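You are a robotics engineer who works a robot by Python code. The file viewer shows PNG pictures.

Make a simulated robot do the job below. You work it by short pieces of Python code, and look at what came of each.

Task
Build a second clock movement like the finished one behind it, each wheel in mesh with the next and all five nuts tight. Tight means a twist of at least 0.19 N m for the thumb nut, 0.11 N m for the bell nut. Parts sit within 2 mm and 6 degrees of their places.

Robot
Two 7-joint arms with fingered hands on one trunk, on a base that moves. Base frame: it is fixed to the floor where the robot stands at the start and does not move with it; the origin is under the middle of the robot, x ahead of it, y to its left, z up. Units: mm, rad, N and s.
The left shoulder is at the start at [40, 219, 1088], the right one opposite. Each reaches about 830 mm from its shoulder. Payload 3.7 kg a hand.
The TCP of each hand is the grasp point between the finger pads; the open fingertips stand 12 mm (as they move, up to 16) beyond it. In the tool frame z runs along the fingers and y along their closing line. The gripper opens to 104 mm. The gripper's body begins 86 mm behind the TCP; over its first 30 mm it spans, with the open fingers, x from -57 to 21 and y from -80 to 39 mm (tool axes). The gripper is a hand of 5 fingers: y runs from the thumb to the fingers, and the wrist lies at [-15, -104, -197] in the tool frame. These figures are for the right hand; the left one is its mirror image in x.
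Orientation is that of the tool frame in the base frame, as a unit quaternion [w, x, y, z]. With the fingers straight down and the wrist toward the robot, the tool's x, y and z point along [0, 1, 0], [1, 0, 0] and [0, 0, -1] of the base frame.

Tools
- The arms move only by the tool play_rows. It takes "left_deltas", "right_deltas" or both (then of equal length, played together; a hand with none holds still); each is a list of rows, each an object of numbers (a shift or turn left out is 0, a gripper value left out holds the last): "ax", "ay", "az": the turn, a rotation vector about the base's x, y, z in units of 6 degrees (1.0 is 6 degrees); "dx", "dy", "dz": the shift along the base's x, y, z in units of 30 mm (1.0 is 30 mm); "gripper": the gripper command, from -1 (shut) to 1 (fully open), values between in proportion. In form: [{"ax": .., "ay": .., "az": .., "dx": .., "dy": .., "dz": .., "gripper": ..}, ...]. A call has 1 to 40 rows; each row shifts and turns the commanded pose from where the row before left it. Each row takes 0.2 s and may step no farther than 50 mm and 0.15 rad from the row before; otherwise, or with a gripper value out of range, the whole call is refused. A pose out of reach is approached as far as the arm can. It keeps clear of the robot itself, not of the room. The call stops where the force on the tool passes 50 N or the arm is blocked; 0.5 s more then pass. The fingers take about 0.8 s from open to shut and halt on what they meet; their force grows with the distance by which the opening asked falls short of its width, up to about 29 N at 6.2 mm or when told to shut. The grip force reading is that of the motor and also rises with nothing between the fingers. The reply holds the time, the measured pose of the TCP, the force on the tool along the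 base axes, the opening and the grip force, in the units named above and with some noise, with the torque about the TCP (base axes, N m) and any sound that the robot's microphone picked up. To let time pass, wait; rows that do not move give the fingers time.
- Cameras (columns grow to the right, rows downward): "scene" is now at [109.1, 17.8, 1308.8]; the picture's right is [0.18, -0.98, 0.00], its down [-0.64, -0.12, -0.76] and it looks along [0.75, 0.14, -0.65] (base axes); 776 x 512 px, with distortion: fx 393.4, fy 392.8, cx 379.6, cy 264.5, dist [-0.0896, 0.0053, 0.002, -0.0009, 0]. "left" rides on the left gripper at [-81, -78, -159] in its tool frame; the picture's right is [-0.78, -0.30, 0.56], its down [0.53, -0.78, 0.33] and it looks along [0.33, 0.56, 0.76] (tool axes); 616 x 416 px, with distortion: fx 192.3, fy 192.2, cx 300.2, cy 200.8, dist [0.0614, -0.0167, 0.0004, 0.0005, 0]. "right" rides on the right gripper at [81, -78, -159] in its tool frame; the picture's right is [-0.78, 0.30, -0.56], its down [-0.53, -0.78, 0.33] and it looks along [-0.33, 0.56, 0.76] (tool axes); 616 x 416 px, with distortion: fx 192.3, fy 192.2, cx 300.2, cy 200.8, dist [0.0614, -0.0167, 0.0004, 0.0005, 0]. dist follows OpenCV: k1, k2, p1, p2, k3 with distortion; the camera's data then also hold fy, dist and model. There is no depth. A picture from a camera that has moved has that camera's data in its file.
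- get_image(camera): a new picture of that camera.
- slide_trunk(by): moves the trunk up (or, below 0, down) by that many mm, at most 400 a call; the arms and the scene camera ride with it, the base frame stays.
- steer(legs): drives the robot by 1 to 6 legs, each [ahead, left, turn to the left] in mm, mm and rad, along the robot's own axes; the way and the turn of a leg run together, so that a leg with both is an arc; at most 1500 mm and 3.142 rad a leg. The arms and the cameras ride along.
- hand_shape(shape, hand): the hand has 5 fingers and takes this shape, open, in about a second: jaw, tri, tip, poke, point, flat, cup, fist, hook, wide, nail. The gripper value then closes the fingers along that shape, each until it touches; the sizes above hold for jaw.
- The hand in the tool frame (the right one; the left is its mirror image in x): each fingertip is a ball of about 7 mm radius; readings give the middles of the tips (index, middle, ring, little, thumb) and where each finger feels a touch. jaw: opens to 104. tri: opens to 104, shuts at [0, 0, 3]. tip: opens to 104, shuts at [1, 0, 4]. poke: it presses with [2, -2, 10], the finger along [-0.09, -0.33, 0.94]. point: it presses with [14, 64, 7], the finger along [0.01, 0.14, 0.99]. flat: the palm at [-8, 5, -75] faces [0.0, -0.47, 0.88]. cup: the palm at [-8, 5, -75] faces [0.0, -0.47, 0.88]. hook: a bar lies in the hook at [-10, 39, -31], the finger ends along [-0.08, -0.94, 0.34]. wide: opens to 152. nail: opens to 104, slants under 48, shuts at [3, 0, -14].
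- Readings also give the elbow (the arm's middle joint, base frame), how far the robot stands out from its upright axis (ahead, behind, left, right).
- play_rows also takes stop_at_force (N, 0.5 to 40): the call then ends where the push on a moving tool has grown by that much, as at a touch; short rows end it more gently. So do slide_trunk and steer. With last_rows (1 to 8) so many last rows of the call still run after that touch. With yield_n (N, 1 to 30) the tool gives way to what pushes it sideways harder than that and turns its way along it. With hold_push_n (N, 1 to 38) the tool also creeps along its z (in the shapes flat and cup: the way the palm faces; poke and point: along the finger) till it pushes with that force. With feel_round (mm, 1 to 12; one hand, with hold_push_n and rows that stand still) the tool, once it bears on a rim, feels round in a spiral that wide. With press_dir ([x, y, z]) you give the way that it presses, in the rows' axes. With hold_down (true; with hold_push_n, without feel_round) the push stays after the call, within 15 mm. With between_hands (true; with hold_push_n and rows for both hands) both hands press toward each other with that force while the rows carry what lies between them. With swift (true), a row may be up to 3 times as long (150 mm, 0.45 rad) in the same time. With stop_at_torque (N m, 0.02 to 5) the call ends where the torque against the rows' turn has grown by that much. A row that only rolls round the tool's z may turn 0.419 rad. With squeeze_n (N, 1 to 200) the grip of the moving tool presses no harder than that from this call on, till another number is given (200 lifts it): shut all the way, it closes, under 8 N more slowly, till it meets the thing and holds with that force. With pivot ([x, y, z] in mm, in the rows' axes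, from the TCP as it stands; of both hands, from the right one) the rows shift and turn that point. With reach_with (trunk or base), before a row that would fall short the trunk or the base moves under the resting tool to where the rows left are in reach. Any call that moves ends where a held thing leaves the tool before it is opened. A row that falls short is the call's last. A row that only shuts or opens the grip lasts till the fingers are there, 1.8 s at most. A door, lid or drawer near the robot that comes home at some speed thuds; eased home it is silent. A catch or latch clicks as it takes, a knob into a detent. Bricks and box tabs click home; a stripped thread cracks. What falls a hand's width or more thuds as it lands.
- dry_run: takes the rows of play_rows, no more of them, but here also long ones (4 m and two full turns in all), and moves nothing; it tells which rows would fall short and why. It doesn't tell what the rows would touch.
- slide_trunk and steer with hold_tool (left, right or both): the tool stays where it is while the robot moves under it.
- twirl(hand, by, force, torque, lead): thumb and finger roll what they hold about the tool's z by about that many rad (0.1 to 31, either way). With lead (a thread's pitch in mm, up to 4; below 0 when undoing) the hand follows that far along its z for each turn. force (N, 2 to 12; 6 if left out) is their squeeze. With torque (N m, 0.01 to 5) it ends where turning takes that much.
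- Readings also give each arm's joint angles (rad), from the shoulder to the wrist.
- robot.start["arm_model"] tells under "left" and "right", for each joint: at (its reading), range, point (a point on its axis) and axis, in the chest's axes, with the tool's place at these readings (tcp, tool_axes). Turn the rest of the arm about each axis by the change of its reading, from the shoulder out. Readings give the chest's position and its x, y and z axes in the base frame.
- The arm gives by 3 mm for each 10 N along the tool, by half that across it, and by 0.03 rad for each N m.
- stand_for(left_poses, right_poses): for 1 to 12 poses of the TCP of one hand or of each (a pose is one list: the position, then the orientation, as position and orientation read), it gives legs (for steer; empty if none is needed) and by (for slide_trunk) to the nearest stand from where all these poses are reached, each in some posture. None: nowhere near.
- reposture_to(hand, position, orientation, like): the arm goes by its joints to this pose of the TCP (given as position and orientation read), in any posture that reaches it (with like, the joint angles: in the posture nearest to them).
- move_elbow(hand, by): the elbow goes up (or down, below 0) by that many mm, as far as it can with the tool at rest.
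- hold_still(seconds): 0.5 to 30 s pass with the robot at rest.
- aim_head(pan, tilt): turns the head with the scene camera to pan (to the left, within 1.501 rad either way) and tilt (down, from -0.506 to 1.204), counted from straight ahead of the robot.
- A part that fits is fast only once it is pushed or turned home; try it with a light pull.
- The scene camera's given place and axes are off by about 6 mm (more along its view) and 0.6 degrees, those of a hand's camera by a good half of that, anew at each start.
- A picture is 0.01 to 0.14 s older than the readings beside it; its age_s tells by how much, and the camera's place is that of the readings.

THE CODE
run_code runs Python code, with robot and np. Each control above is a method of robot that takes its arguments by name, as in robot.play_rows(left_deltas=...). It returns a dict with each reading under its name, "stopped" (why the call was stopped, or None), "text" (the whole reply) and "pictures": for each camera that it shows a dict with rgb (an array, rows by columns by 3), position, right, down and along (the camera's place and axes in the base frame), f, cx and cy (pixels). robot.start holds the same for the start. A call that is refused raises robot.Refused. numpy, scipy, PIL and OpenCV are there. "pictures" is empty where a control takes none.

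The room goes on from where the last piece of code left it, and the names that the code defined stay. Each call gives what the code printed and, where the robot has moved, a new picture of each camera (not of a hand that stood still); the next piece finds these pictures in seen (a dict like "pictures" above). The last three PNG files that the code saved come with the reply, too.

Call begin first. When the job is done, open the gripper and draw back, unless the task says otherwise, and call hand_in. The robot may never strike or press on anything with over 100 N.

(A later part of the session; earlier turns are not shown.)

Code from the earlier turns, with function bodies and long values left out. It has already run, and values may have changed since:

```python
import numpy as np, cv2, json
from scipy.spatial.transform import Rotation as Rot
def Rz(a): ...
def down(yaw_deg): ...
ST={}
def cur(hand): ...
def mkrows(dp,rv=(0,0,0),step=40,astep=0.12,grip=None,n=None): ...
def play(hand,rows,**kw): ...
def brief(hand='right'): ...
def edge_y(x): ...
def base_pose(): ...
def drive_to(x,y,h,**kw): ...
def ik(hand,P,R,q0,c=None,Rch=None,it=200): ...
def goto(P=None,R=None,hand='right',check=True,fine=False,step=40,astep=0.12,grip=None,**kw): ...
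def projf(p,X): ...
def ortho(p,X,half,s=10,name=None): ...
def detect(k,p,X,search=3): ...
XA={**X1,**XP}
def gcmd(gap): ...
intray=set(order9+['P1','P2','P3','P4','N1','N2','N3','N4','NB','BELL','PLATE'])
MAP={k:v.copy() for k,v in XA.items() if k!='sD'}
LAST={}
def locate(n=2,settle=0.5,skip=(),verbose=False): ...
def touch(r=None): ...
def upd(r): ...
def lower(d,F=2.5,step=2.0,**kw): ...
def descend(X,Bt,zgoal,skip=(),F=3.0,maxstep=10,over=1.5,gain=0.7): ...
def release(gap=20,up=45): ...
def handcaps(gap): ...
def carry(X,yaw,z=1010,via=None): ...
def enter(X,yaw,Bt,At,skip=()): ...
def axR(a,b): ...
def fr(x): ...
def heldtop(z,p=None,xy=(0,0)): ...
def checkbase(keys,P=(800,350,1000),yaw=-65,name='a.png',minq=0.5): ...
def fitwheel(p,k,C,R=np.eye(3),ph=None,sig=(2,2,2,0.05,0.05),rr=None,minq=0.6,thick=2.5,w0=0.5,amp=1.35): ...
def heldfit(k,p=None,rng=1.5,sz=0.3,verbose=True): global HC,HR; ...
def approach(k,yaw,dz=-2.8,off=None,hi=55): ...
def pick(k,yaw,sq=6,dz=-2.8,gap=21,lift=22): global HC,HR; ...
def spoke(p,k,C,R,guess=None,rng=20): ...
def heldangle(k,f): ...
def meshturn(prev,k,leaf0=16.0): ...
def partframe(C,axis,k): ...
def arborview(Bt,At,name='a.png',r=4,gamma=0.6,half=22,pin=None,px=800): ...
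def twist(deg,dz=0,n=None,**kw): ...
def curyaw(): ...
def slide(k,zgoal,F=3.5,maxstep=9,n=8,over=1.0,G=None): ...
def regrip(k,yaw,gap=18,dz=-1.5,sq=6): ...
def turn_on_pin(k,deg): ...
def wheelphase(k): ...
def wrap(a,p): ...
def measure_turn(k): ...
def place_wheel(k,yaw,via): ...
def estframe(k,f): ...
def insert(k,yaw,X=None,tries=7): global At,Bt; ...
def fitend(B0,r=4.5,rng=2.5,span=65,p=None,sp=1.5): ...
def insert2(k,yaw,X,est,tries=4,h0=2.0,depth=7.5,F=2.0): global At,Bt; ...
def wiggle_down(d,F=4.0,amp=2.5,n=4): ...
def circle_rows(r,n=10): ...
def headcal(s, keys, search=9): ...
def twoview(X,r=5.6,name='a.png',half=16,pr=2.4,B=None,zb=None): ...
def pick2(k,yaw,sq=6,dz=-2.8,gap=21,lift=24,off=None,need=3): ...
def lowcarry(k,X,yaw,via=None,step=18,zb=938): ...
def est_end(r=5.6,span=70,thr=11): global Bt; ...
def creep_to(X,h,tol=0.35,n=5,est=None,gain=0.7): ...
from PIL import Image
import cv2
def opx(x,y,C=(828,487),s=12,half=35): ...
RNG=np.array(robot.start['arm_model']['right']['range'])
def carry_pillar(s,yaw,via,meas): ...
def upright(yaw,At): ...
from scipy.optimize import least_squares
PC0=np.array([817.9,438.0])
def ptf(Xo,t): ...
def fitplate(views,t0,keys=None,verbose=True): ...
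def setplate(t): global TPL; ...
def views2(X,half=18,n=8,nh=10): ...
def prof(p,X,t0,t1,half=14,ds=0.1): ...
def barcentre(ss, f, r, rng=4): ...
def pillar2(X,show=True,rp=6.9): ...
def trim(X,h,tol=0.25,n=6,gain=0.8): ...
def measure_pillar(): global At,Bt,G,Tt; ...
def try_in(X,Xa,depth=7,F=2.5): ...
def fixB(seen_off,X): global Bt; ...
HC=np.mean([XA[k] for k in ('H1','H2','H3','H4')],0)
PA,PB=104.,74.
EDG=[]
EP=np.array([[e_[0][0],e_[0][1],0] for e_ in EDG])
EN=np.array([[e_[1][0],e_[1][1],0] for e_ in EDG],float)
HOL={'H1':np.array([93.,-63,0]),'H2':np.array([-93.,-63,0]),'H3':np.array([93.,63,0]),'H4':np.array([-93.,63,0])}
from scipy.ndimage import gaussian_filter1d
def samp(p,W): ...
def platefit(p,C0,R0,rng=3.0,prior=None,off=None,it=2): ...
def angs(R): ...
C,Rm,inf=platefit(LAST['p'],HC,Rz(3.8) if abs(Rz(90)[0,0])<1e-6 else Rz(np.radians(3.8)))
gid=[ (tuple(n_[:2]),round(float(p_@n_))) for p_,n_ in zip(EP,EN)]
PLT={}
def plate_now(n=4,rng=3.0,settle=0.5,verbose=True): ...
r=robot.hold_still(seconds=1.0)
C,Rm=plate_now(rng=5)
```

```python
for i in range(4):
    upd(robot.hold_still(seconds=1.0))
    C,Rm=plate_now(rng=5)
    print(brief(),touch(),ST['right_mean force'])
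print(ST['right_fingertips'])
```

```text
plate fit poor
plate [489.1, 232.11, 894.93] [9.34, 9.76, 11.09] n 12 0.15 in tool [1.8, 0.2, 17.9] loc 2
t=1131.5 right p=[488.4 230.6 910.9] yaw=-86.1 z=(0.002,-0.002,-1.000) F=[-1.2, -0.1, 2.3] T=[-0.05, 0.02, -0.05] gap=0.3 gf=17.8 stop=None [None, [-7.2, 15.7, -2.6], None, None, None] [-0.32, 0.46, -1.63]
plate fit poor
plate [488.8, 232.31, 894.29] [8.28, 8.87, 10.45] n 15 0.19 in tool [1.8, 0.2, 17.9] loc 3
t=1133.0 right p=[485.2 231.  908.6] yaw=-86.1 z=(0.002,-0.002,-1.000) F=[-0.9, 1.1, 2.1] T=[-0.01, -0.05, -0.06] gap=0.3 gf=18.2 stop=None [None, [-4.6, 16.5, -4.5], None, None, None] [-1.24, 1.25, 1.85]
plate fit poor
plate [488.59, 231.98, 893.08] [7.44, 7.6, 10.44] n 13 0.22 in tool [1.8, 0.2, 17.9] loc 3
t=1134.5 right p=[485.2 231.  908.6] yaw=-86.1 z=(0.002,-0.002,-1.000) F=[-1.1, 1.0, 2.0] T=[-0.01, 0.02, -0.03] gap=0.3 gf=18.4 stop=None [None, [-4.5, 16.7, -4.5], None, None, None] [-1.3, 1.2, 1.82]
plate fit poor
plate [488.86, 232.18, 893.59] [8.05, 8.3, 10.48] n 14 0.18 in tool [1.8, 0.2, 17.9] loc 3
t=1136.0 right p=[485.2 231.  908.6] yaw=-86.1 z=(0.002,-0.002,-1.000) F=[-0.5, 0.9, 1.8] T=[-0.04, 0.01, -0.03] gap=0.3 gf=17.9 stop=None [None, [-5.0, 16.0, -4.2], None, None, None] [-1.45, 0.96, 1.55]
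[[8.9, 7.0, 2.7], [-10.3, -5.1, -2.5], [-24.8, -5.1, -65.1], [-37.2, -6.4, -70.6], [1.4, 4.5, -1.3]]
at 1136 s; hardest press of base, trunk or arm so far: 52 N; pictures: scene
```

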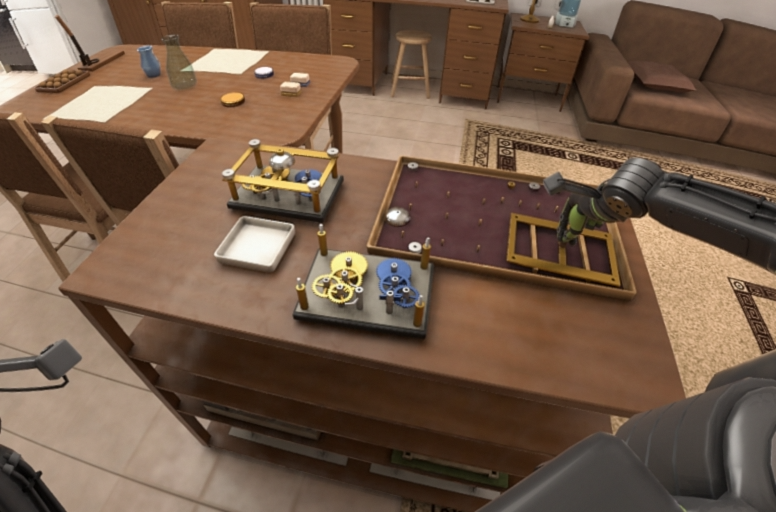

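```python
play('right',mkrows([0,0,45],step=5),stop_at_force=8)
print(brief(),touch())
play('right',mkrows([0,0,0],grip=gcmd(26),n=3),squeeze_n=8)
locate(n=5,verbose=True)
p=LAST['p']
o=ortho(p,np.array([486,231,881.7]),135,s=5)
Image.fromarray(o).save('a.png')
```

```text
t=1136.7 right p=[485.9 230.2 909.8] yaw=-86.1 z=(0.000,-0.004,-1.000) F=[0.7, 0.3, 0.3] T=[0.02, -0.01, 0.03] gap=0.3 gf=18.7 stop=stopped in row 1 (right hand): the held thing left the tool; the commanded pose is now the measured one None
loc [482.7 232.1 909.4] read [484.1 231.7 909.7] cam [482.7 232.1 909.4] n 0 rms 0.00
at 1139 s; hardest press of base, trunk or arm so far: 52 N; pictures: scene, right, a.png
```

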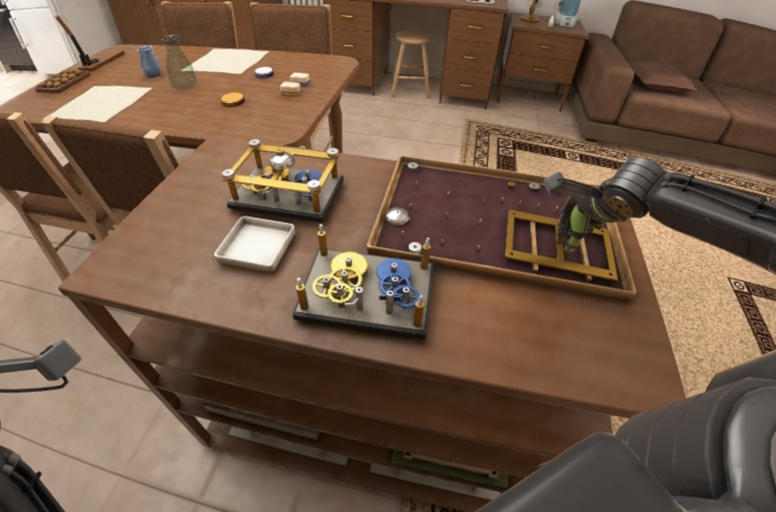

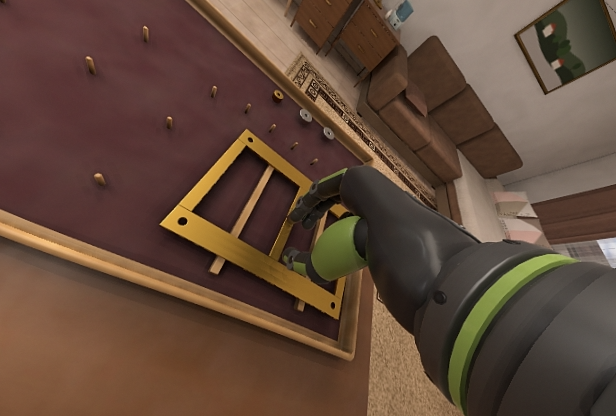

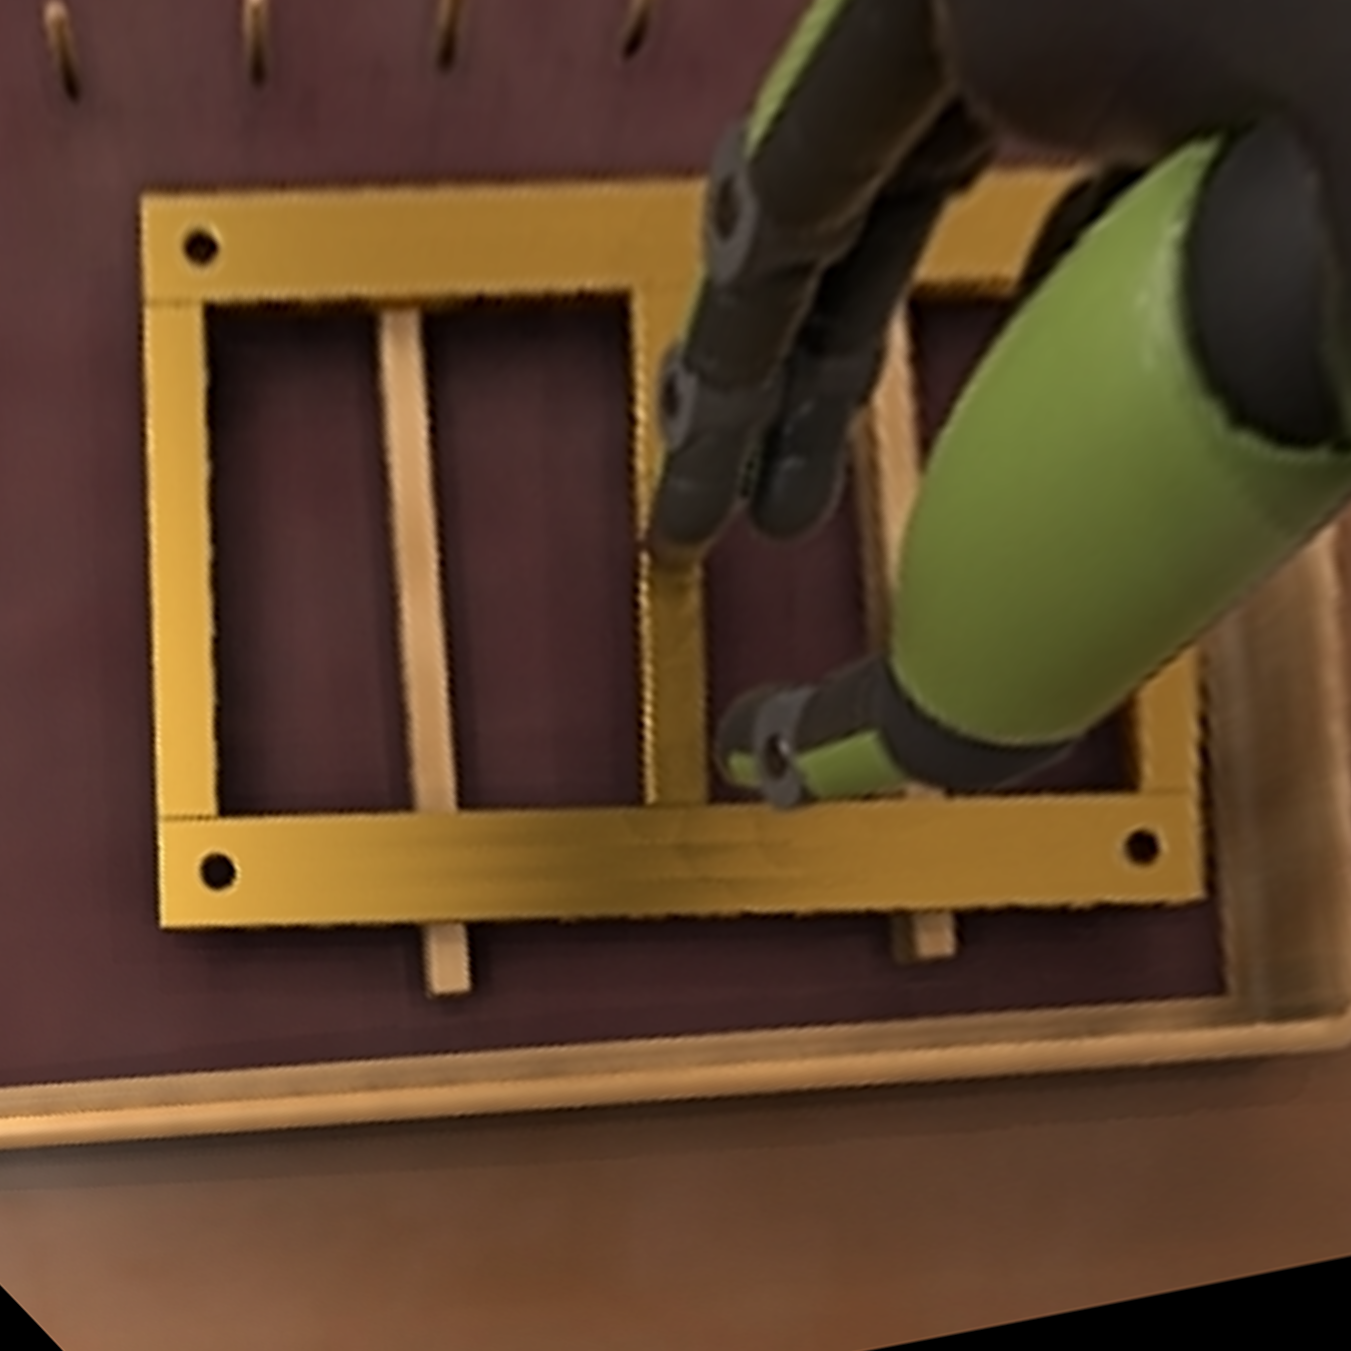

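```python
play('right',mkrows([0,0,70],step=8),stop_at_force=8)
print(brief(),touch())
assert cur('right')[0][2]>970
upd(robot.hand_shape(shape='wide',hand='right'))
upd(robot.hold_still(seconds=0.6))
print(brief()); print(ST['right_fingertips'])
for g in (0.92,0.85,0.7,1.0):
    play('right',mkrows([0,0,0],grip=g,n=3)); print(g,ST['right_finger_gap'],ST['right_fingertips'])
```

```text
t=1142.3 right p=[484.4 231.4 978.4] yaw=-86.2 z=(0.000,-0.002,-1.000) F=[0.4, 0.4, 0.2] T=[0.0, -0.01, -0.01] gap=26.2 gf=0.0 stop=None None
t=1143.8 right p=[485.7 229.6 980. ] yaw=-86.2 z=(0.000,-0.002,-1.000) F=[0.4, 0.5, -0.2] T=[0.0, 0.0, -0.01] gap=151.4 gf=0.0 stop=None
[[6.4, 83.3, -13.3], [-10.4, 82.8, -12.7], [-28.1, 83.4, -16.8], [-44.3, 74.8, -35.3], [0.1, -84.0, -15.2]]
0.92 145.6 [[5.7, 80.7, -11.8], [-11.2, 80.9, -11.2], [-27.9, 80.5, -14.7], [-44.3, 74.8, -35.3], [0.4, -81.5, -11.6]]
0.85 142.4 [[6.0, 77.5, -8.3], [-10.3, 77.3, -8.0], [-27.7, 78.6, -12.1], [-43.1, 73.0, -33.1], [-0.5, -78.1, -9.9]]
0.7 130.4 [[5.7, 70.9, -5.5], [-11.4, 71.8, -4.1], [-27.0, 72.0, -7.5], [-43.6, 68.5, -28.1], [-0.1, -71.6, -6.3]]
1.0 152.0 [[6.0, 82.0, -13.7], [-10.5, 82.7, -13.4], [-27.3, 84.1, -17.3], [-45.1, 76.9, -37.1], [0.0, -83.9, -14.8]]
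at 1149 s; hardest press of base, trunk or arm so far: 52 N; pictures: scene, right
```

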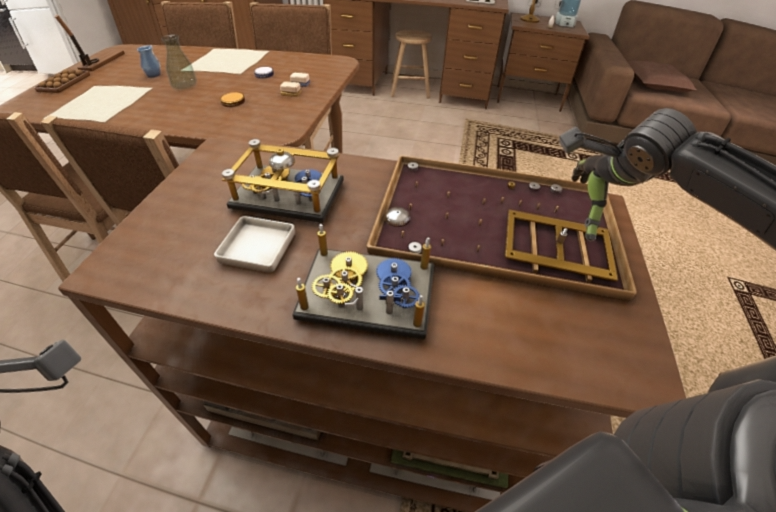

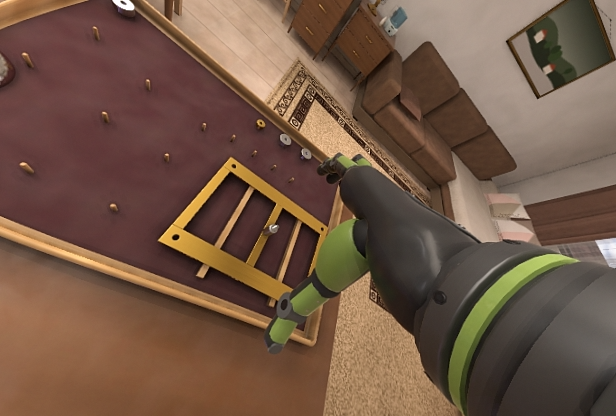

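```python
upd(robot.hand_shape(shape='tri',hand='right'))
for g in (26,16,12):
    play('right',mkrows([0,0,0],grip=gcmd(g),n=3)); upd(robot.hold_still(seconds=0.5)); print(g,ST['right_finger_gap'],ST['right_fingertips'])
locate(n=5,verbose=True)
C,Rm,inf=platefit(LAST['p'],np.array([484.5,208,881.8]),Rz(1.5) if abs(Rz(90)[0,0])<1e-6 else Rz(np.radians(1.5)),rng=5,it=3)
print(C,angs(Rm),inf['n'],inf['rms'])
q0=np.array(ST['right_joint angles'])
for P,yaw in ((np.r_[C[:2],880],1.5),(np.r_[C[:2],960],1.5),([650,320,975],4),([816,433.6,970],7.6),([816,433.6,938],7.6)):
    q,e=ik('right',np.array(P,float),down(yaw),q0)
    m=np.minimum(q-RNG[:,0],RNG[:,1]-q)
    print(P,yaw,round(float(e),2),round(float(m.min()),2),int(m.argmin()),np.round(q,2).tolist())
```

```text
26 26.1 [[9.0, 20.4, 4.1], [-8.4, 20.6, 4.1], [-24.8, -6.9, -54.8], [-36.2, -8.0, -62.6], [-0.1, -21.1, 2.1]]
16 17.6 [[8.7, 14.8, 3.8], [-8.4, 14.9, 3.4], [-24.8, -6.9, -54.8], [-36.2, -8.0, -62.6], [-0.2, -15.8, 2.5]]
12 12.5 [[10.2, 13.1, 3.6], [-9.3, 13.3, 2.6], [-24.8, -6.9, -54.8], [-36.2, -8.0, -62.6], [0.2, -14.6, 3.6]]
loc [484.6 230.5 980.3] read [485.7 229.6 980. ] cam [484.6 230.4 980.4] n 1 rms 0.01
[488.1 203.6 882.1] [0.04, 0.18, 1.52] 95 0.13318532888289103
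[488.1 203.6 880. ] 1.5 0.0 0.02 4 [1.54, 1.24, -2.22, 0.64, 2.84, -1.25, -1.78]
[488.1 203.6 960. ] 1.5 0.0 0.34 4 [1.79, 1.33, -2.12, 0.75, 2.52, -1.35, -1.57]
[650, 320, 975] 4 0.0 0.6 2 [1.86, 1.44, -1.96, 1.58, 2.11, -1.01, -0.9]
[816, 433.6, 970] 7.6 0.0 0.64 2 [1.79, 1.09, -1.92, 1.82, 1.82, -0.76, -0.31]
[816, 433.6, 938] 7.6 0.0 0.59 2 [1.74, 1.08, -1.98, 1.81, 1.8, -0.67, -0.32]
at 1157 s; hardest press of base, trunk or arm so far: 52 N; pictures: scene, right
```

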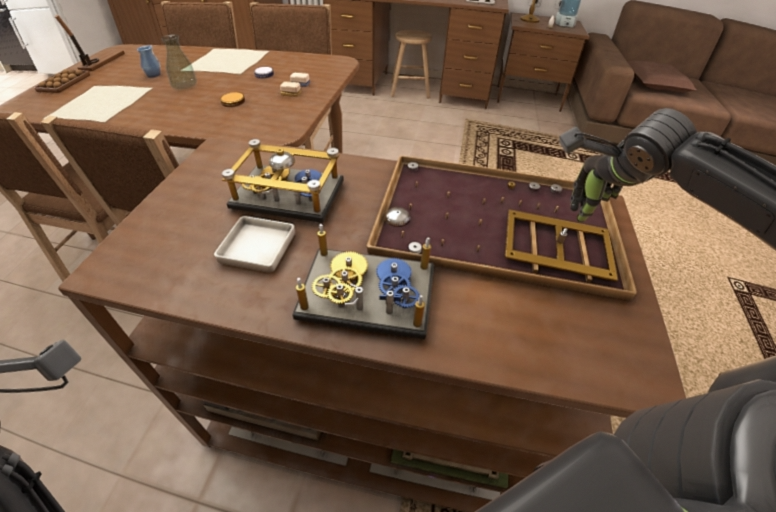

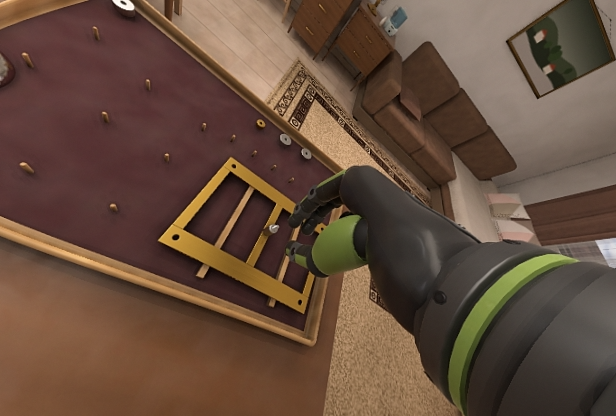

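```python
print(base_pose(),edge_y(590),edge_y(640))
play('right',mkrows([30,20,25],step=20,grip=gcmd(26)))
drive_to(590,875,-0.788)
print(base_pose(),brief(),ST['chest position'],ST['left_elbow'])
q0=np.array(ST['right_joint angles'])
for P,yaw in ((np.r_[C[:2],880],1.5),(np.r_[C[:2],960],1.5),([650,320,975],4),([816,433.6,970],7.6),([816,433.6,938],7.6)):
    q,e=ik('right',np.array(P,float),down(yaw),q0)
    m=np.minimum(q-RNG[:,0],RNG[:,1]-q)
    print(P,yaw,round(float(e),2),round(float(m.min()),2),int(m.argmin()),np.round(q,2).tolist())
```

```text
(np.float64(637.8), np.float64(937.0), np.float64(-0.7879437667236264)) 541.2888 545.3888
drive None [587.7 874.5] -0.788
(np.float64(587.7), np.float64(874.5), np.float64(-0.7879437667236264)) t=1159.2 right p=[ 465.7  187.9 1003.4] yaw=-86.2 z=(0.000,-0.002,-1.000) F=[0.2, -0.1, 0.3] T=[-0.01, 0.02, 0.01] gap=26.0 gf=0.1 stop=None [587.7, 874.5, 1188.6] [822.1, 912.2, 883.6]
[488.1 203.6 880. ] 1.5 0.0 0.32 2 [1.79, 1.46, -2.24, 1.22, 2.49, -0.97, -1.46]
[488.1 203.6 960. ] 1.5 0.0 0.55 2 [1.88, 1.54, -2.02, 1.29, 2.24, -1.17, -1.23]
[650, 320, 975] 4 0.0 0.65 2 [1.82, 1.42, -1.91, 1.83, 1.94, -0.9, -0.59]
[816, 433.6, 970] 7.6 0.0 0.6 3 [1.78, 0.93, -1.9, 1.91, 1.61, -0.72, 0.05]
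[816, 433.6, 938] 7.6 0.0 0.6 2 [1.74, 0.91, -1.97, 1.9, 1.55, -0.63, 0.07]
at 1159 s; hardest press of base, trunk or arm so far: 52 N; pictures: scene, right, left
```

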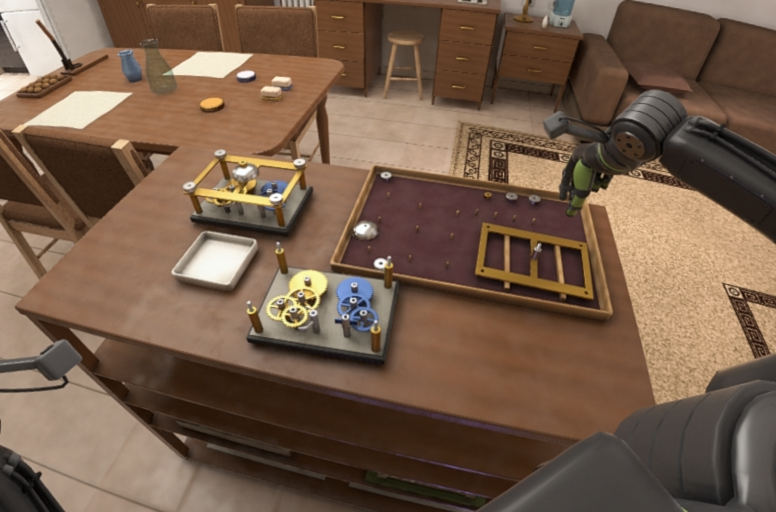

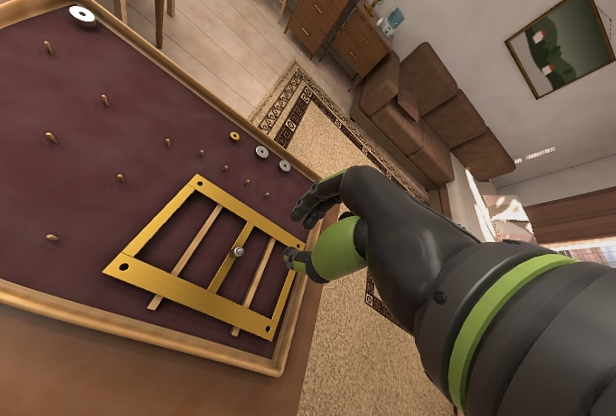

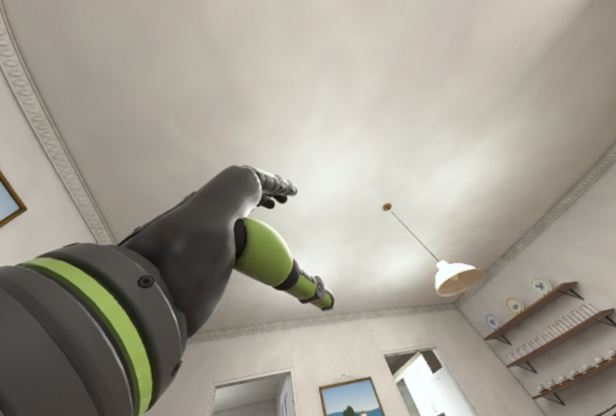

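```python
ALLE=[]
for sg in (1,-1):
    for y in np.arange(-68,69,8.): ALLE.append(((sg*105,y),(sg,0)))
    for x in np.arange(-98,99,8.): ALLE.append(((x,sg*74),(0,sg)))
    for x in list(np.arange(-86,-10,8.))+list(np.arange(14,87,8.)): ALLE.append(((x,sg*52.),(0,-sg)))
    for y in np.arange(-46,47,8.): ALLE.append(((sg*93.,y),(-sg,0)))
    for y in list(np.arange(-46,-15,6.))+list(np.arange(16,47,6.)): ALLE.append(((sg*6.,y),(sg,0)))
AP=np.array([[e_[0][0],e_[0][1],0] for e_ in ALLE],float); AN=np.array([[e_[1][0],e_[1][1],0] for e_ in ALLE],float)
HMASK=np.zeros((416,616),np.uint8)
cv2.fillPoly(HMASK,[np.array([(281,240),(283,210),(310,182),(345,161),(374,164),(412,193),(480,236),(616,258),(616,416),(436,416),(408,338),(368,274),(322,284),(281,264)])],1)
_pf=platefit
def platefit2(p,C0,R0,rng=3.0,it=2,mask=True):
    global EP,EN
    o_=(p['position']-C0)@R0
    face=((o_-AP)*AN).sum(1)/o_[2]
    uv=projf(p,C0+AP@R0.T)
    ok=(face<0.05)&(uv[:,0]>6)&(uv[:,0]<610)&(uv[:,1]>6)&(uv[:,1]<410)
    if mask:
        ii=np.clip(np.round(uv).astype(int),0,[615,415]); ok&=HMASK[ii[:,1],ii[:,0]]==0
    EP,EN=AP[ok],AN[ok]
    return _pf(p,C0,R0,rng=rng,it=it)
def plate_now(n=4,rng=3.0,settle=0.5,verbose=True):
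    locate(n=n,settle=settle)
    C0=LAST['P']+LAST['R']@PLT['C']; R0=LAST['R']@PLT['R']
    C,Rm,inf=platefit2(LAST['p'],C0,R0,rng=rng,it=3 if rng>3 else 2)
    PLT['ok']=inf['n']>45
    if PLT['ok']:
        PLT['C']=LAST['R'].T@(C-LAST['P']); PLT['R']=LAST['R'].T@Rm
    else: print('plate fit poor')
    if verbose: print('plate',np.round(C,2).tolist(),angs(Rm),'n',inf['n'],round(inf['rms'],2),'in tool',np.round(PLT['C'],1).tolist(),'loc',len(LAST['ob']))
    return C,Rm
def RZ(d): return Rot.from_rotvec([0,0,np.radians(d)]).as_matrix()
CP,RP=C.copy(),RZ(1.52)
ok=goto(np.r_[CP[:2],955],down(1.5),astep=0.12)
print(ok,brief())
locate(n=5,verbose=True)
C,Rm,inf=platefit2(LAST['p'],CP,RP,rng=5,it=3)
print(C,angs(Rm),inf['n'],inf['rms'],'in tool',LAST['R'].T@(C-LAST['P']))
```

```text
True t=1162.3 right p=[487.3 203.  957.2] yaw=1.5 z=(0.007,-0.001,-1.000) F=[-0.2, -0.1, -0.1] T=[-0.01, 0.01, -0.01] gap=26.0 gf=0.0 stop=None
loc [489.1 203.2 957.6] read [487.8 202.9 957.1] cam [488.8 202.1 958.3] n 1 rms 0.05
[488.6 202.8 881.3] [-0.04, 0.22, 1.6] 93 0.14061158426288586 in tool [-0.3 -0.9 76.3]
at 1163 s; hardest press of base, trunk or arm so far: 52 N; pictures: scene, right
```

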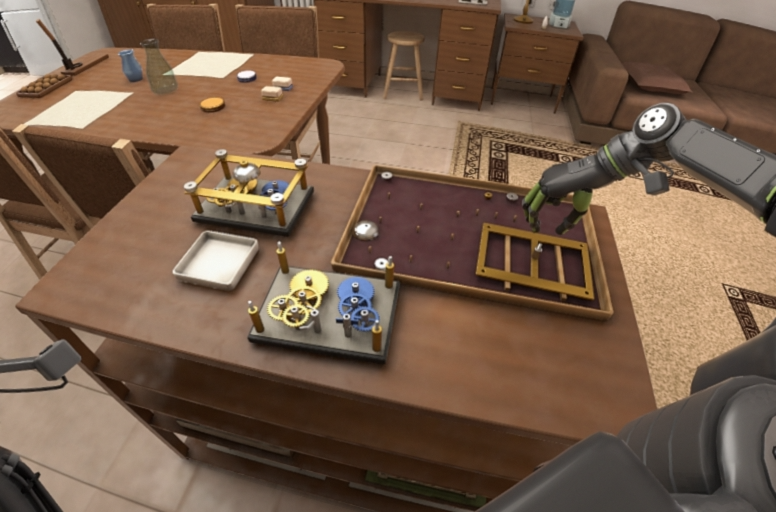

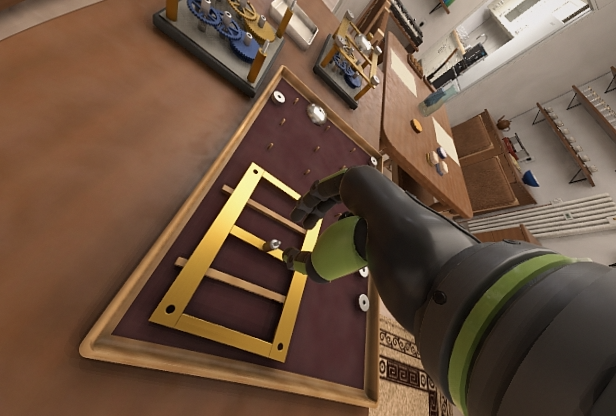

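```python
PLT['C']=LAST['R'].T@(C-LAST['P']); PLT['R']=LAST['R'].T@Rm
CP,RP=C.copy(),Rm.copy()
def plate_rest(n=4):
    global CP,RP
    locate(n=n)
    C,Rm,inf=platefit2(LAST['p'],CP,RP,rng=4,it=3)
    Ct=LAST['R'].T@(C-LAST['P']); Rt=LAST['R'].T@Rm
    print('plate',np.round(C,1).tolist(),angs(Rm),inf['n'],round(inf['rms'],2),'in tool',np.round(Ct,2).tolist(),'rel yaw',round(np.degrees(np.arctan2(Rt[0,0],Rt[1,0])),2))
    PLT['C'],PLT['R']=Ct,Rt
    return Ct
def to_rel(goal,step=6,F=3):
    d=LAST['R']@(PLT['C']-np.array(goal))
    play('right',mkrows(d,step=step),stop_at_force=F)
    if ST['stopped']: print(brief(),touch())
goto(None,down(1.6))
plate_rest()
to_rel([0,-0.5,25],step=10); plate_rest()
to_rel([0,-0.5,6],step=5); plate_rest()
to_rel([0,-0.5,0.3],step=2); plate_rest()
print(brief(),touch())
```

```text
plate [488.7, 202.8, 881.0] [-0.09, 0.15, 1.57] 92 0.14 in tool [-0.62, 0.47, 76.44] rel yaw -0.17
plate [487.1, 202.8, 881.7] [-0.13, 0.09, 1.48] 64 0.1 in tool [0.8, -0.38, 25.05] rel yaw -0.2
plate [488.1, 203.4, 881.8] [-0.04, 0.07, 1.52] 54 0.07 in tool [-1.07, -0.63, 5.07] rel yaw -0.19
plate [488.7, 203.7, 882.1] [-0.18, 0.06, 1.51] 53 0.08 in tool [0.29, -1.24, -0.12] rel yaw -0.19
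t=1170.0 right p=[488.1 202.9 882. ] yaw=1.8 z=(-0.006,-0.000,-1.000) F=[0.2, -0.1, 0.1] T=[0.04, -0.01, 0.02] gap=26.0 gf=0.0 stop=None None
at 1170 s; hardest press of base, trunk or arm so far: 52 N; pictures: scene, right
```

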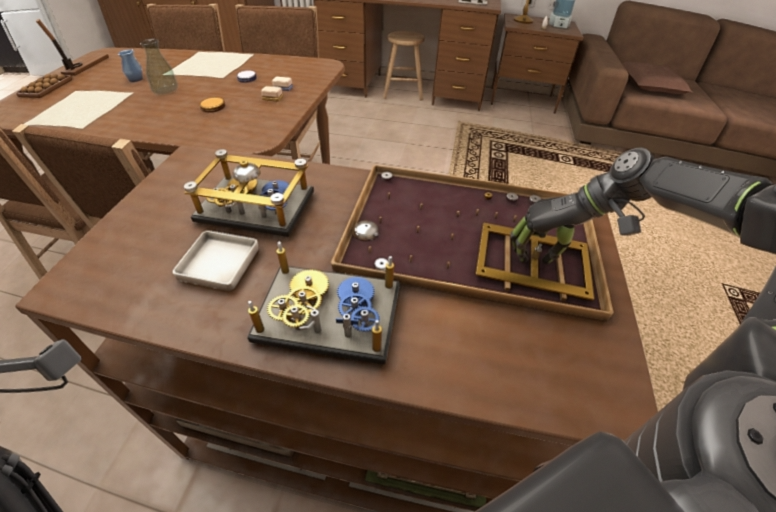

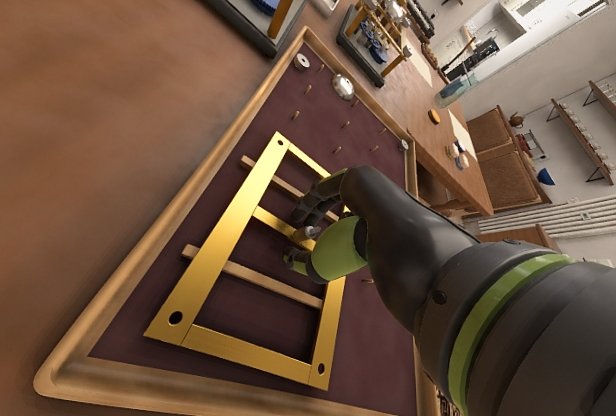

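```python
play('right',mkrows([-0.4,0.0,-0.9],n=2),stop_at_force=3)
plate_rest()
print(brief(),touch())
play('right',mkrows([0,0,0],grip=-1,n=1),squeeze_n=15)
upd(robot.hold_still(seconds=1.2))
print(brief(),touch(),ST['right_fingertips'])
plate_rest()
play('right',mkrows([0,0,6],step=1.5))
for i in range(4):
    upd(robot.hold_still(seconds=1.0))
    print(brief(),touch(),ST['right_mean force'])
    C,Rm=plate_now(rng=4)
print(ST['right_fingertips'])
```

```text
plate [489.0, 203.0, 881.5] [0.01, -0.01, 1.59] 53 0.07 in tool [0.4, -0.41, -1.29] rel yaw -0.19
t=1171.2 right p=[487.1 202.4 880.5] yaw=1.8 z=(-0.006,-0.000,-1.000) F=[-0.1, -0.4, 0.9] T=[0.02, -0.03, -0.01] gap=26.0 gf=0.1 stop=None None
t=1174.2 right p=[487.2 202.5 880.1] yaw=1.8 z=(-0.007,-0.002,-1.000) F=[0.3, 1.3, -0.6] T=[0.02, -0.04, 0.01] gap=8.8 gf=14.9 stop=None [[7.8, 7.5, 3.7], [-8.3, 7.0, 3.5], None, None, [0.2, -6.3, 1.4]] [[8.2, 11.5, 3.4], [-9.9, 11.1, 3.7], [-25.3, -4.6, -65.2], [-36.9, -5.5, -70.9], [-0.6, -11.4, 3.4]]
plate [489.0, 203.0, 881.5] [-0.0, -0.01, 1.59] 53 0.07 in tool [0.23, -0.5, -1.62] rel yaw -0.18
t=1176.8 right p=[486.1 202.4 885.5] yaw=1.8 z=(-0.008,-0.000,-1.000) F=[0.2, 0.3, -4.3] T=[-0.02, 0.02, -0.03] gap=8.3 gf=15.2 stop=None [[7.9, 6.5, 4.2], [-9.0, 7.4, 2.9], None, None, [-0.1, -5.4, 2.3]] [-0.11, 0.03, -4.58]
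plate [487.27, 203.11, 886.66] [-4.07, -0.39, 2.16] n 63 0.08 in tool [0.0, -0.4, -1.1] loc 1
t=1178.3 right p=[486.1 202.4 885.5] yaw=1.8 z=(-0.008,-0.000,-1.000) F=[0.1, -0.3, -3.6] T=[0.02, 0.0, -0.03] gap=8.3 gf=14.9 stop=None [[8.2, 7.1, 4.7], [-9.7, 6.4, 2.9], None, None, [-0.3, -5.9, 2.1]] [0.16, 0.13, -4.6]
plate [487.29, 203.07, 886.62] [-4.09, -0.36, 2.18] n 75 0.08 in tool [-0.0, -0.4, -1.1] loc 1
t=1179.8 right p=[486.1 202.4 885.5] yaw=1.8 z=(-0.008,-0.000,-1.000) F=[-0.4, 0.5, -4.3] T=[0.02, 0.01, -0.02] gap=8.3 gf=15.2 stop=None [[8.1, 7.0, 4.7], [-9.0, 7.1, 2.4], None, None, [0.1, -6.0, 1.9]] [-0.08, -0.13, -4.6]
plate [487.29, 203.03, 886.59] [-4.04, -0.38, 2.17] n 75 0.08 in tool [-0.0, -0.4, -1.1] loc 1
t=1181.3 right p=[486.1 202.4 885.5] yaw=1.8 z=(-0.008,-0.000,-1.000) F=[-0.4, -0.5, -4.0] T=[-0.01, -0.02, 0.01] gap=8.2 gf=15.0 stop=None [[8.0, 7.3, 4.6], [-9.5, 7.1, 3.1], None, None, [0.8, -5.6, 2.2]] [0.17, -0.15, -4.47]
plate [487.3, 203.09, 886.58] [-4.04, -0.35, 2.18] n 75 0.08 in tool [0.0, -0.4, -1.1] loc 1
[[8.2, 11.5, 3.4], [-8.9, 11.9, 3.0], [-24.5, -3.6, -65.4], [-36.9, -5.5, -70.9], [0.0, -10.4, 2.7]]
at 1182 s; hardest press of base, trunk or arm so far: 52 N; pictures: scene, right
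```

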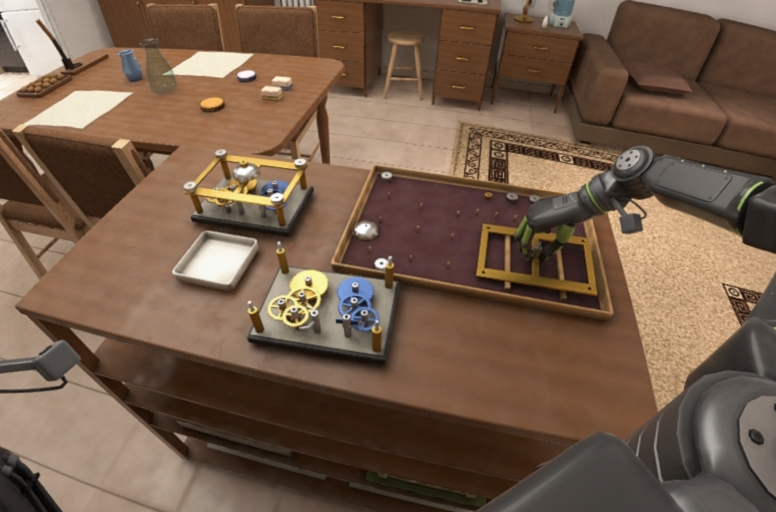

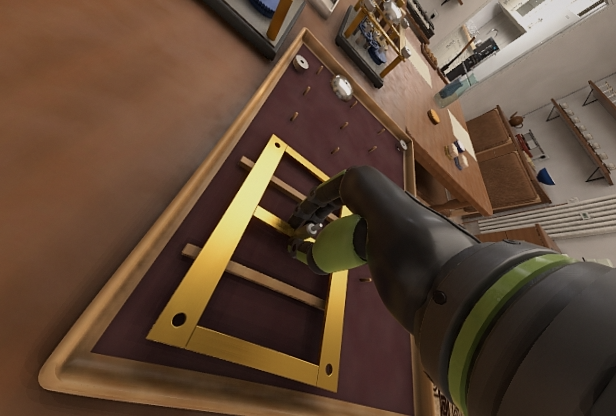

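```python
def plate_to(Cg,Rg,step=6,astep=0.02,F=None,gain=1.0,C=None,Rm=None):
    # move the hand so that the plate gets to Cg,Rg (uses the last plate_now)
    P,R=LAST['P'],LAST['R']
    Rn=Rg@PLT['R'].T; Pn=np.array(Cg)-Rn@PLT['C']
    rv=Rot.from_matrix(Rn@R.T).as_rotvec()*gain; dp=(Pn-P)*gain
    assert np.linalg.norm(rv)<0.2 and np.linalg.norm(dp)<260
    kw={} if F is None else dict(stop_at_force=F)
    play('right',mkrows(dp,rv,step=step,astep=astep),**kw)
    if ST['stopped']: print(brief(),touch())
play('right',mkrows([0,0,10],step=2.5))
C,Rm=plate_now(rng=4)
plate_to(C+[0,0,4],RZ(2.2))
C,Rm=plate_now(rng=4)
upd(robot.hold_still(seconds=1.5))
C,Rm=plate_now(rng=4)
print(brief(),touch(),ST['right_mean force'])
```

```text
plate [487.53, 201.61, 897.98] [-4.18, -0.35, 2.2] n 76 0.08 in tool [0.0, -0.4, -1.1] loc 0
plate [489.06, 203.04, 901.57] [-0.13, -0.26, 2.84] n 65 0.1 in tool [-0.0, -0.4, -1.1] loc 1
plate [489.03, 203.67, 901.76] [-0.28, -0.09, 4.34] n 69 0.1 in tool [-0.2, -0.6, -1.1] loc 0
t=1187.1 right p=[487.5 203.2 900.6] yaw=1.8 z=(0.066,0.005,-0.998) F=[-0.2, -0.3, -5.1] T=[0.01, 0.02, 0.02] gap=8.3 gf=15.4 stop=None [[7.5, 5.7, 4.0], [-9.3, 7.2, 3.6], None, None, [-1.9, -6.0, 1.8]] [0.26, -0.04, -4.28]
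at 1187 s; hardest press of base, trunk or arm so far: 52 N; pictures: scene, right
```

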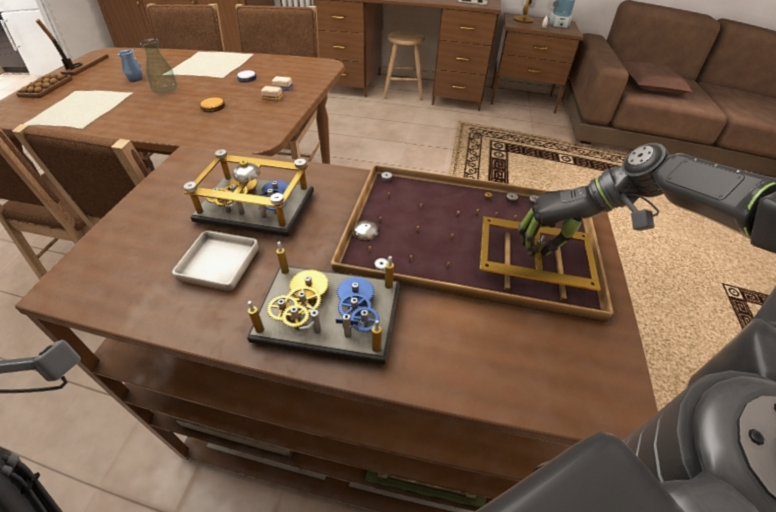

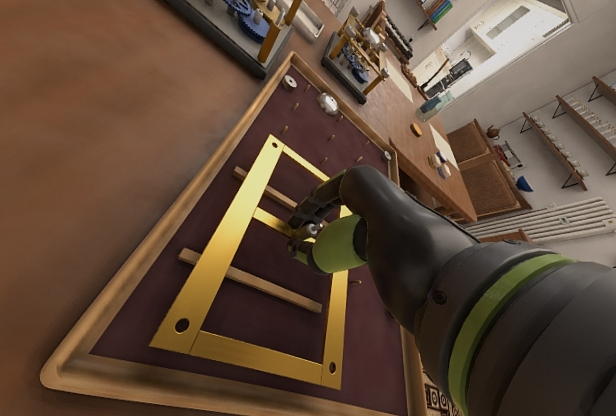

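```python
for i in range(6):
    upd(robot.hold_still(seconds=1.5))
    C,Rm=plate_now(rng=4)
    print('    ',ST['right_finger_gap'],ST['right_finger_force'],touch(),[ST['right_fingertips'][j] for j in (0,1,4)])
```

```text
plate [488.76, 204.17, 901.79] [0.18, 0.6, 4.75] n 66 0.09 in tool [0.4, -0.9, -1.1] loc 0
     8.4 14.7 [[9.1, 6.4, 3.2], [-8.9, 6.7, 3.2], None, None, [0.4, -6.5, 1.7]] [[8.0, 10.3, 4.1], [-8.4, 11.2, 3.4], [0.3, -10.7, 2.3]]
plate [488.68, 204.16, 901.84] [0.33, 0.2, 1.43] n 62 0.08 in tool [1.1, -1.0, -1.1] loc 1
     8.3 14.6 [[8.8, 5.9, 4.1], [-8.0, 6.3, 3.3], None, None, [1.1, -6.3, 1.8]] [[9.0, 11.5, 3.8], [-8.4, 11.2, 3.4], [1.2, -10.4, 3.1]]
plate [488.65, 203.74, 901.84] [0.34, 0.33, 2.83] n 64 0.09 in tool [0.6, -1.0, -1.1] loc 1
     8.3 15.4 [[8.9, 6.2, 3.0], [-7.7, 6.3, 2.0], None, None, [-0.4, -5.2, 1.7]] [[9.0, 11.5, 3.8], [-8.4, 11.2, 3.4], [1.2, -10.4, 3.1]]
plate [488.58, 204.43, 901.74] [0.35, 0.37, 2.88] n 64 0.09 in tool [0.6, -1.1, -1.1] loc 0
     8.3 15.2 [[9.3, 7.0, 1.7], [-7.8, 6.0, 2.9], None, None, [0.3, -6.3, 2.0]] [[9.0, 11.5, 3.8], [-8.4, 11.2, 3.4], [1.2, -10.4, 3.1]]
plate [488.55, 204.68, 901.75] [0.37, 0.41, 2.14] n 59 0.09 in tool [0.9, -1.1, -1.1] loc 0
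     8.3 14.7 [[9.3, 6.0, 3.3], [-7.7, 6.1, 2.9], None, None, [1.7, -5.8, 1.7]] [[9.0, 11.5, 3.8], [-8.4, 11.2, 3.4], [1.2, -10.4, 3.1]]
plate [488.54, 204.69, 901.75] [0.36, 0.43, 2.16] n 63 0.08 in tool [0.9, -1.1, -1.1] loc 0
     8.3 15.0 [[8.4, 6.5, 2.9], [-7.9, 5.5, 3.2], None, None, [1.4, -6.6, 2.0]] [[9.0, 11.5, 3.8], [-8.4, 11.2, 3.4], [1.2, -10.4, 3.1]]
at 1199 s; hardest press of base, trunk or arm so far: 52 N; pictures: scene
```

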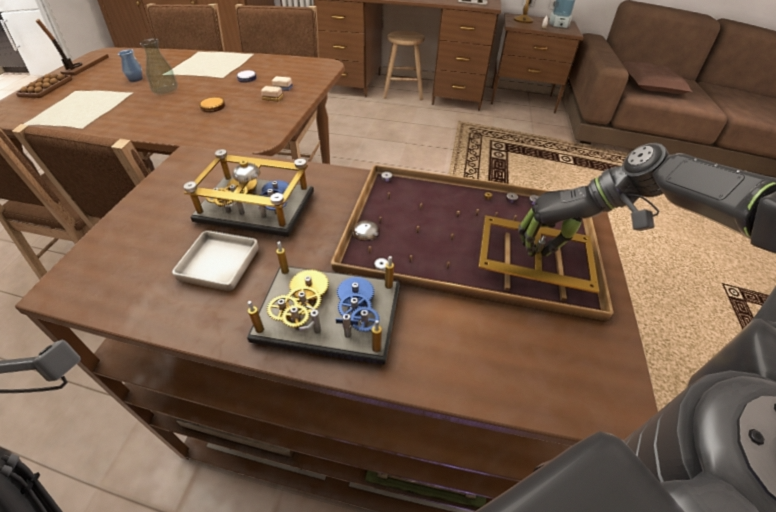

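```python
def quick():
    C,Rm=plate_now(n=1,rng=4,verbose=False,settle=0.5)
    return (round(ST['time'],1),angs(Rm),ST['right_finger_force'])
for i in range(8): print(quick())
play('right',mkrows([20,10,0],step=5))
for i in range(8): print(quick())
```

```text
(1199.7, [0.36, 0.42, 2.16], 15.3)
(1200.2, [0.39, 0.4, 2.15], 14.7)
(1200.7, [-0.18, 0.92, 3.39], 15.0)
(1201.2, [-0.16, 1.29, 3.62], 15.0)
(1201.7, [-0.22, 1.14, 3.67], 15.3)
(1202.2, [-0.28, 1.14, 3.63], 15.4)
(1202.7, [-0.24, 1.15, 3.66], 14.7)
(1203.2, [-0.26, 1.13, 3.65], 14.2)
(1205.3, [-0.17, 1.16, 2.61], 14.8)
(1205.8, [-0.21, 1.16, 2.59], 14.7)
(1206.3, [-0.17, 1.17, 2.61], 14.9)
(1206.8, [-0.2, 1.18, 2.61], 14.8)
(1207.3, [-0.19, 1.16, 2.59], 14.7)
(1207.8, [-0.21, 1.17, 2.59], 15.4)
(1208.3, [-0.2, 1.19, 2.6], 14.8)
(1208.8, [-0.2, 1.17, 2.59], 15.2)
at 1209 s; hardest press of base, trunk or arm so far: 52 N; pictures: scene, right
```

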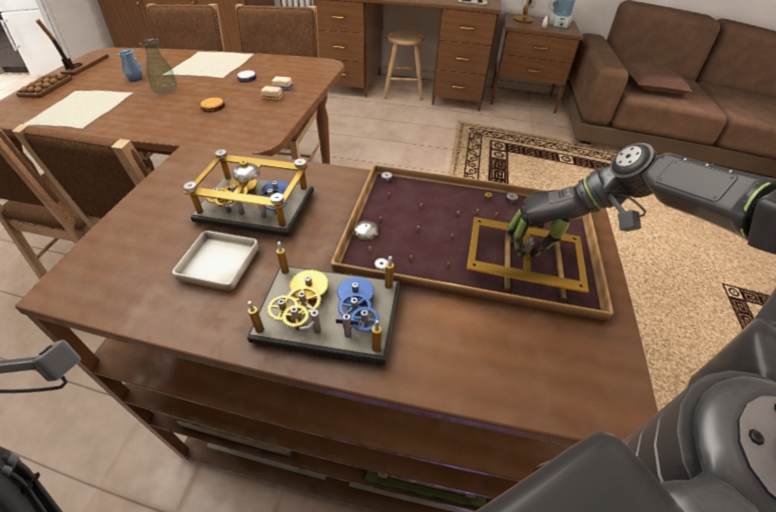

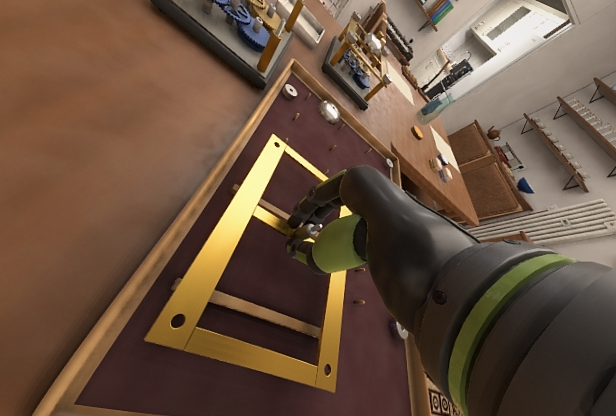

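```python
PCN=PC0+TPL[:2]; PYAW=5.33+np.degrees(TPL[2])
POST={k:np.r_[XA[k][:2],955.8] for k in ('sA','sB','sC','sD')}
d1=POST['sA']+POST['sB']-POST['sC']-POST['sD']; d2=POST['sB']+POST['sD']-POST['sA']-POST['sC']
print(np.mean(list(POST.values()),0),np.degrees(np.arctan2(d1[1],d1[0])),np.degrees(np.arctan2(-d2[0],d2[1])),np.linalg.norm(d1)/2,np.linalg.norm(d2)/2,PYAW)
PCN=np.mean(list(POST.values()),0)[:2]
C,Rm=plate_now(rng=4)
plate_to([C[0]+10,C[1]+5,925],RZ(3),step=4)
C,Rm=plate_now(rng=4)
plate_to([590,270,930],RZ(5),step=8)
C,Rm=plate_now(rng=4); print(brief(),touch())
plate_to([600,280,982],RZ(5),step=6)
C,Rm=plate_now(rng=4); print(brief(),touch())
assert PLT['ok'] and abs(PLT['C'][2]+1.1)<1.2 and max(abs(a) for a in angs(Rm)[:2])<3
plate_to([710,360,982],RZ(7),step=8)
C,Rm=plate_now(rng=4); print(brief(),touch())
assert PLT['ok'] and abs(PLT['C'][2]+1.1)<1.2 and max(abs(a) for a in angs(Rm)[:2])<3
plate_to(np.r_[PCN,980],RZ(PYAW),step=8)
C,Rm=plate_now(rng=4); print(brief(),touch(),list(LAST['ob']))
```

```text
[816.  433.6 955.8] 7.606693110078223 7.756065328929698 186.01783190836872 126.06403522312895 7.68217043884889
plate [508.78, 213.05, 902.56] [-0.21, 1.19, 2.61] n 70 0.08 in tool [0.6, -1.0, -0.9] loc 1
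plate [518.35, 217.85, 924.07] [-0.19, -0.22, 2.84] n 65 0.08 in tool [0.2, -1.1, -0.9] loc 2
plate [589.72, 269.15, 930.16] [-0.76, 0.82, 4.94] n 74 0.12 in tool [0.1, -1.1, -0.6] loc 4
t=1215.0 right p=[588.6 268.4 929.7] yaw=4.2 z=(0.072,-0.007,-0.997) F=[0.1, 0.2, -4.0] T=[0.01, 0.0, -0.01] gap=7.8 gf=15.1 stop=None [[8.3, 6.1, 3.0], [-9.4, 5.1, 2.7], None, None, [0.1, -6.2, 2.0]]
plate [598.6, 280.31, 981.32] [-0.51, 0.76, 4.64] n 73 0.1 in tool [-0.1, -1.1, -0.6] loc 4
t=1217.8 right p=[599.  281.  980.5] yaw=4.5 z=(0.088,-0.016,-0.996) F=[-0.1, 0.1, -5.2] T=[-0.06, 0.01, -0.01] gap=8.4 gf=15.1 stop=None [[8.4, 5.7, 2.8], [-8.3, 6.1, 3.8], None, None, [0.2, -6.4, 1.9]]
plate fit poor
plate [707.1, 360.83, 981.79] [-9.43, 4.3, 5.28] n 26 0.19 in tool [-0.1, -1.1, -0.6] loc 7
t=1223.0 right p=[710.1 359.4 981.5] yaw=7.1 z=(0.099,-0.024,-0.995) F=[-0.6, -0.8, -5.4] T=[0.02, 0.0, 0.01] gap=5.3 gf=14.7 stop=None [[6.6, 7.2, 5.0], [-7.2, 7.8, 6.5], None, None, [0.7, -3.0, 4.5]]
Traceback (most recent call last):
  File "code171", line 16, in <module>
    assert PLT['ok'] and abs(PLT['C'][2]+1.1)<1.2 and max(abs(a) for a in angs(Rm)[:2])<3
           ^^^^^^^^^^^^^^^^^^^^^^^^^^^^^^^^^^^^^^^^^^^^^^^^^^^^^^^^^^^^^^^^^^^^^^^^^^^^^^
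AssertionError
at 1223 s; hardest press of base, trunk or arm so far: 52 N; pictures: scene, right
```

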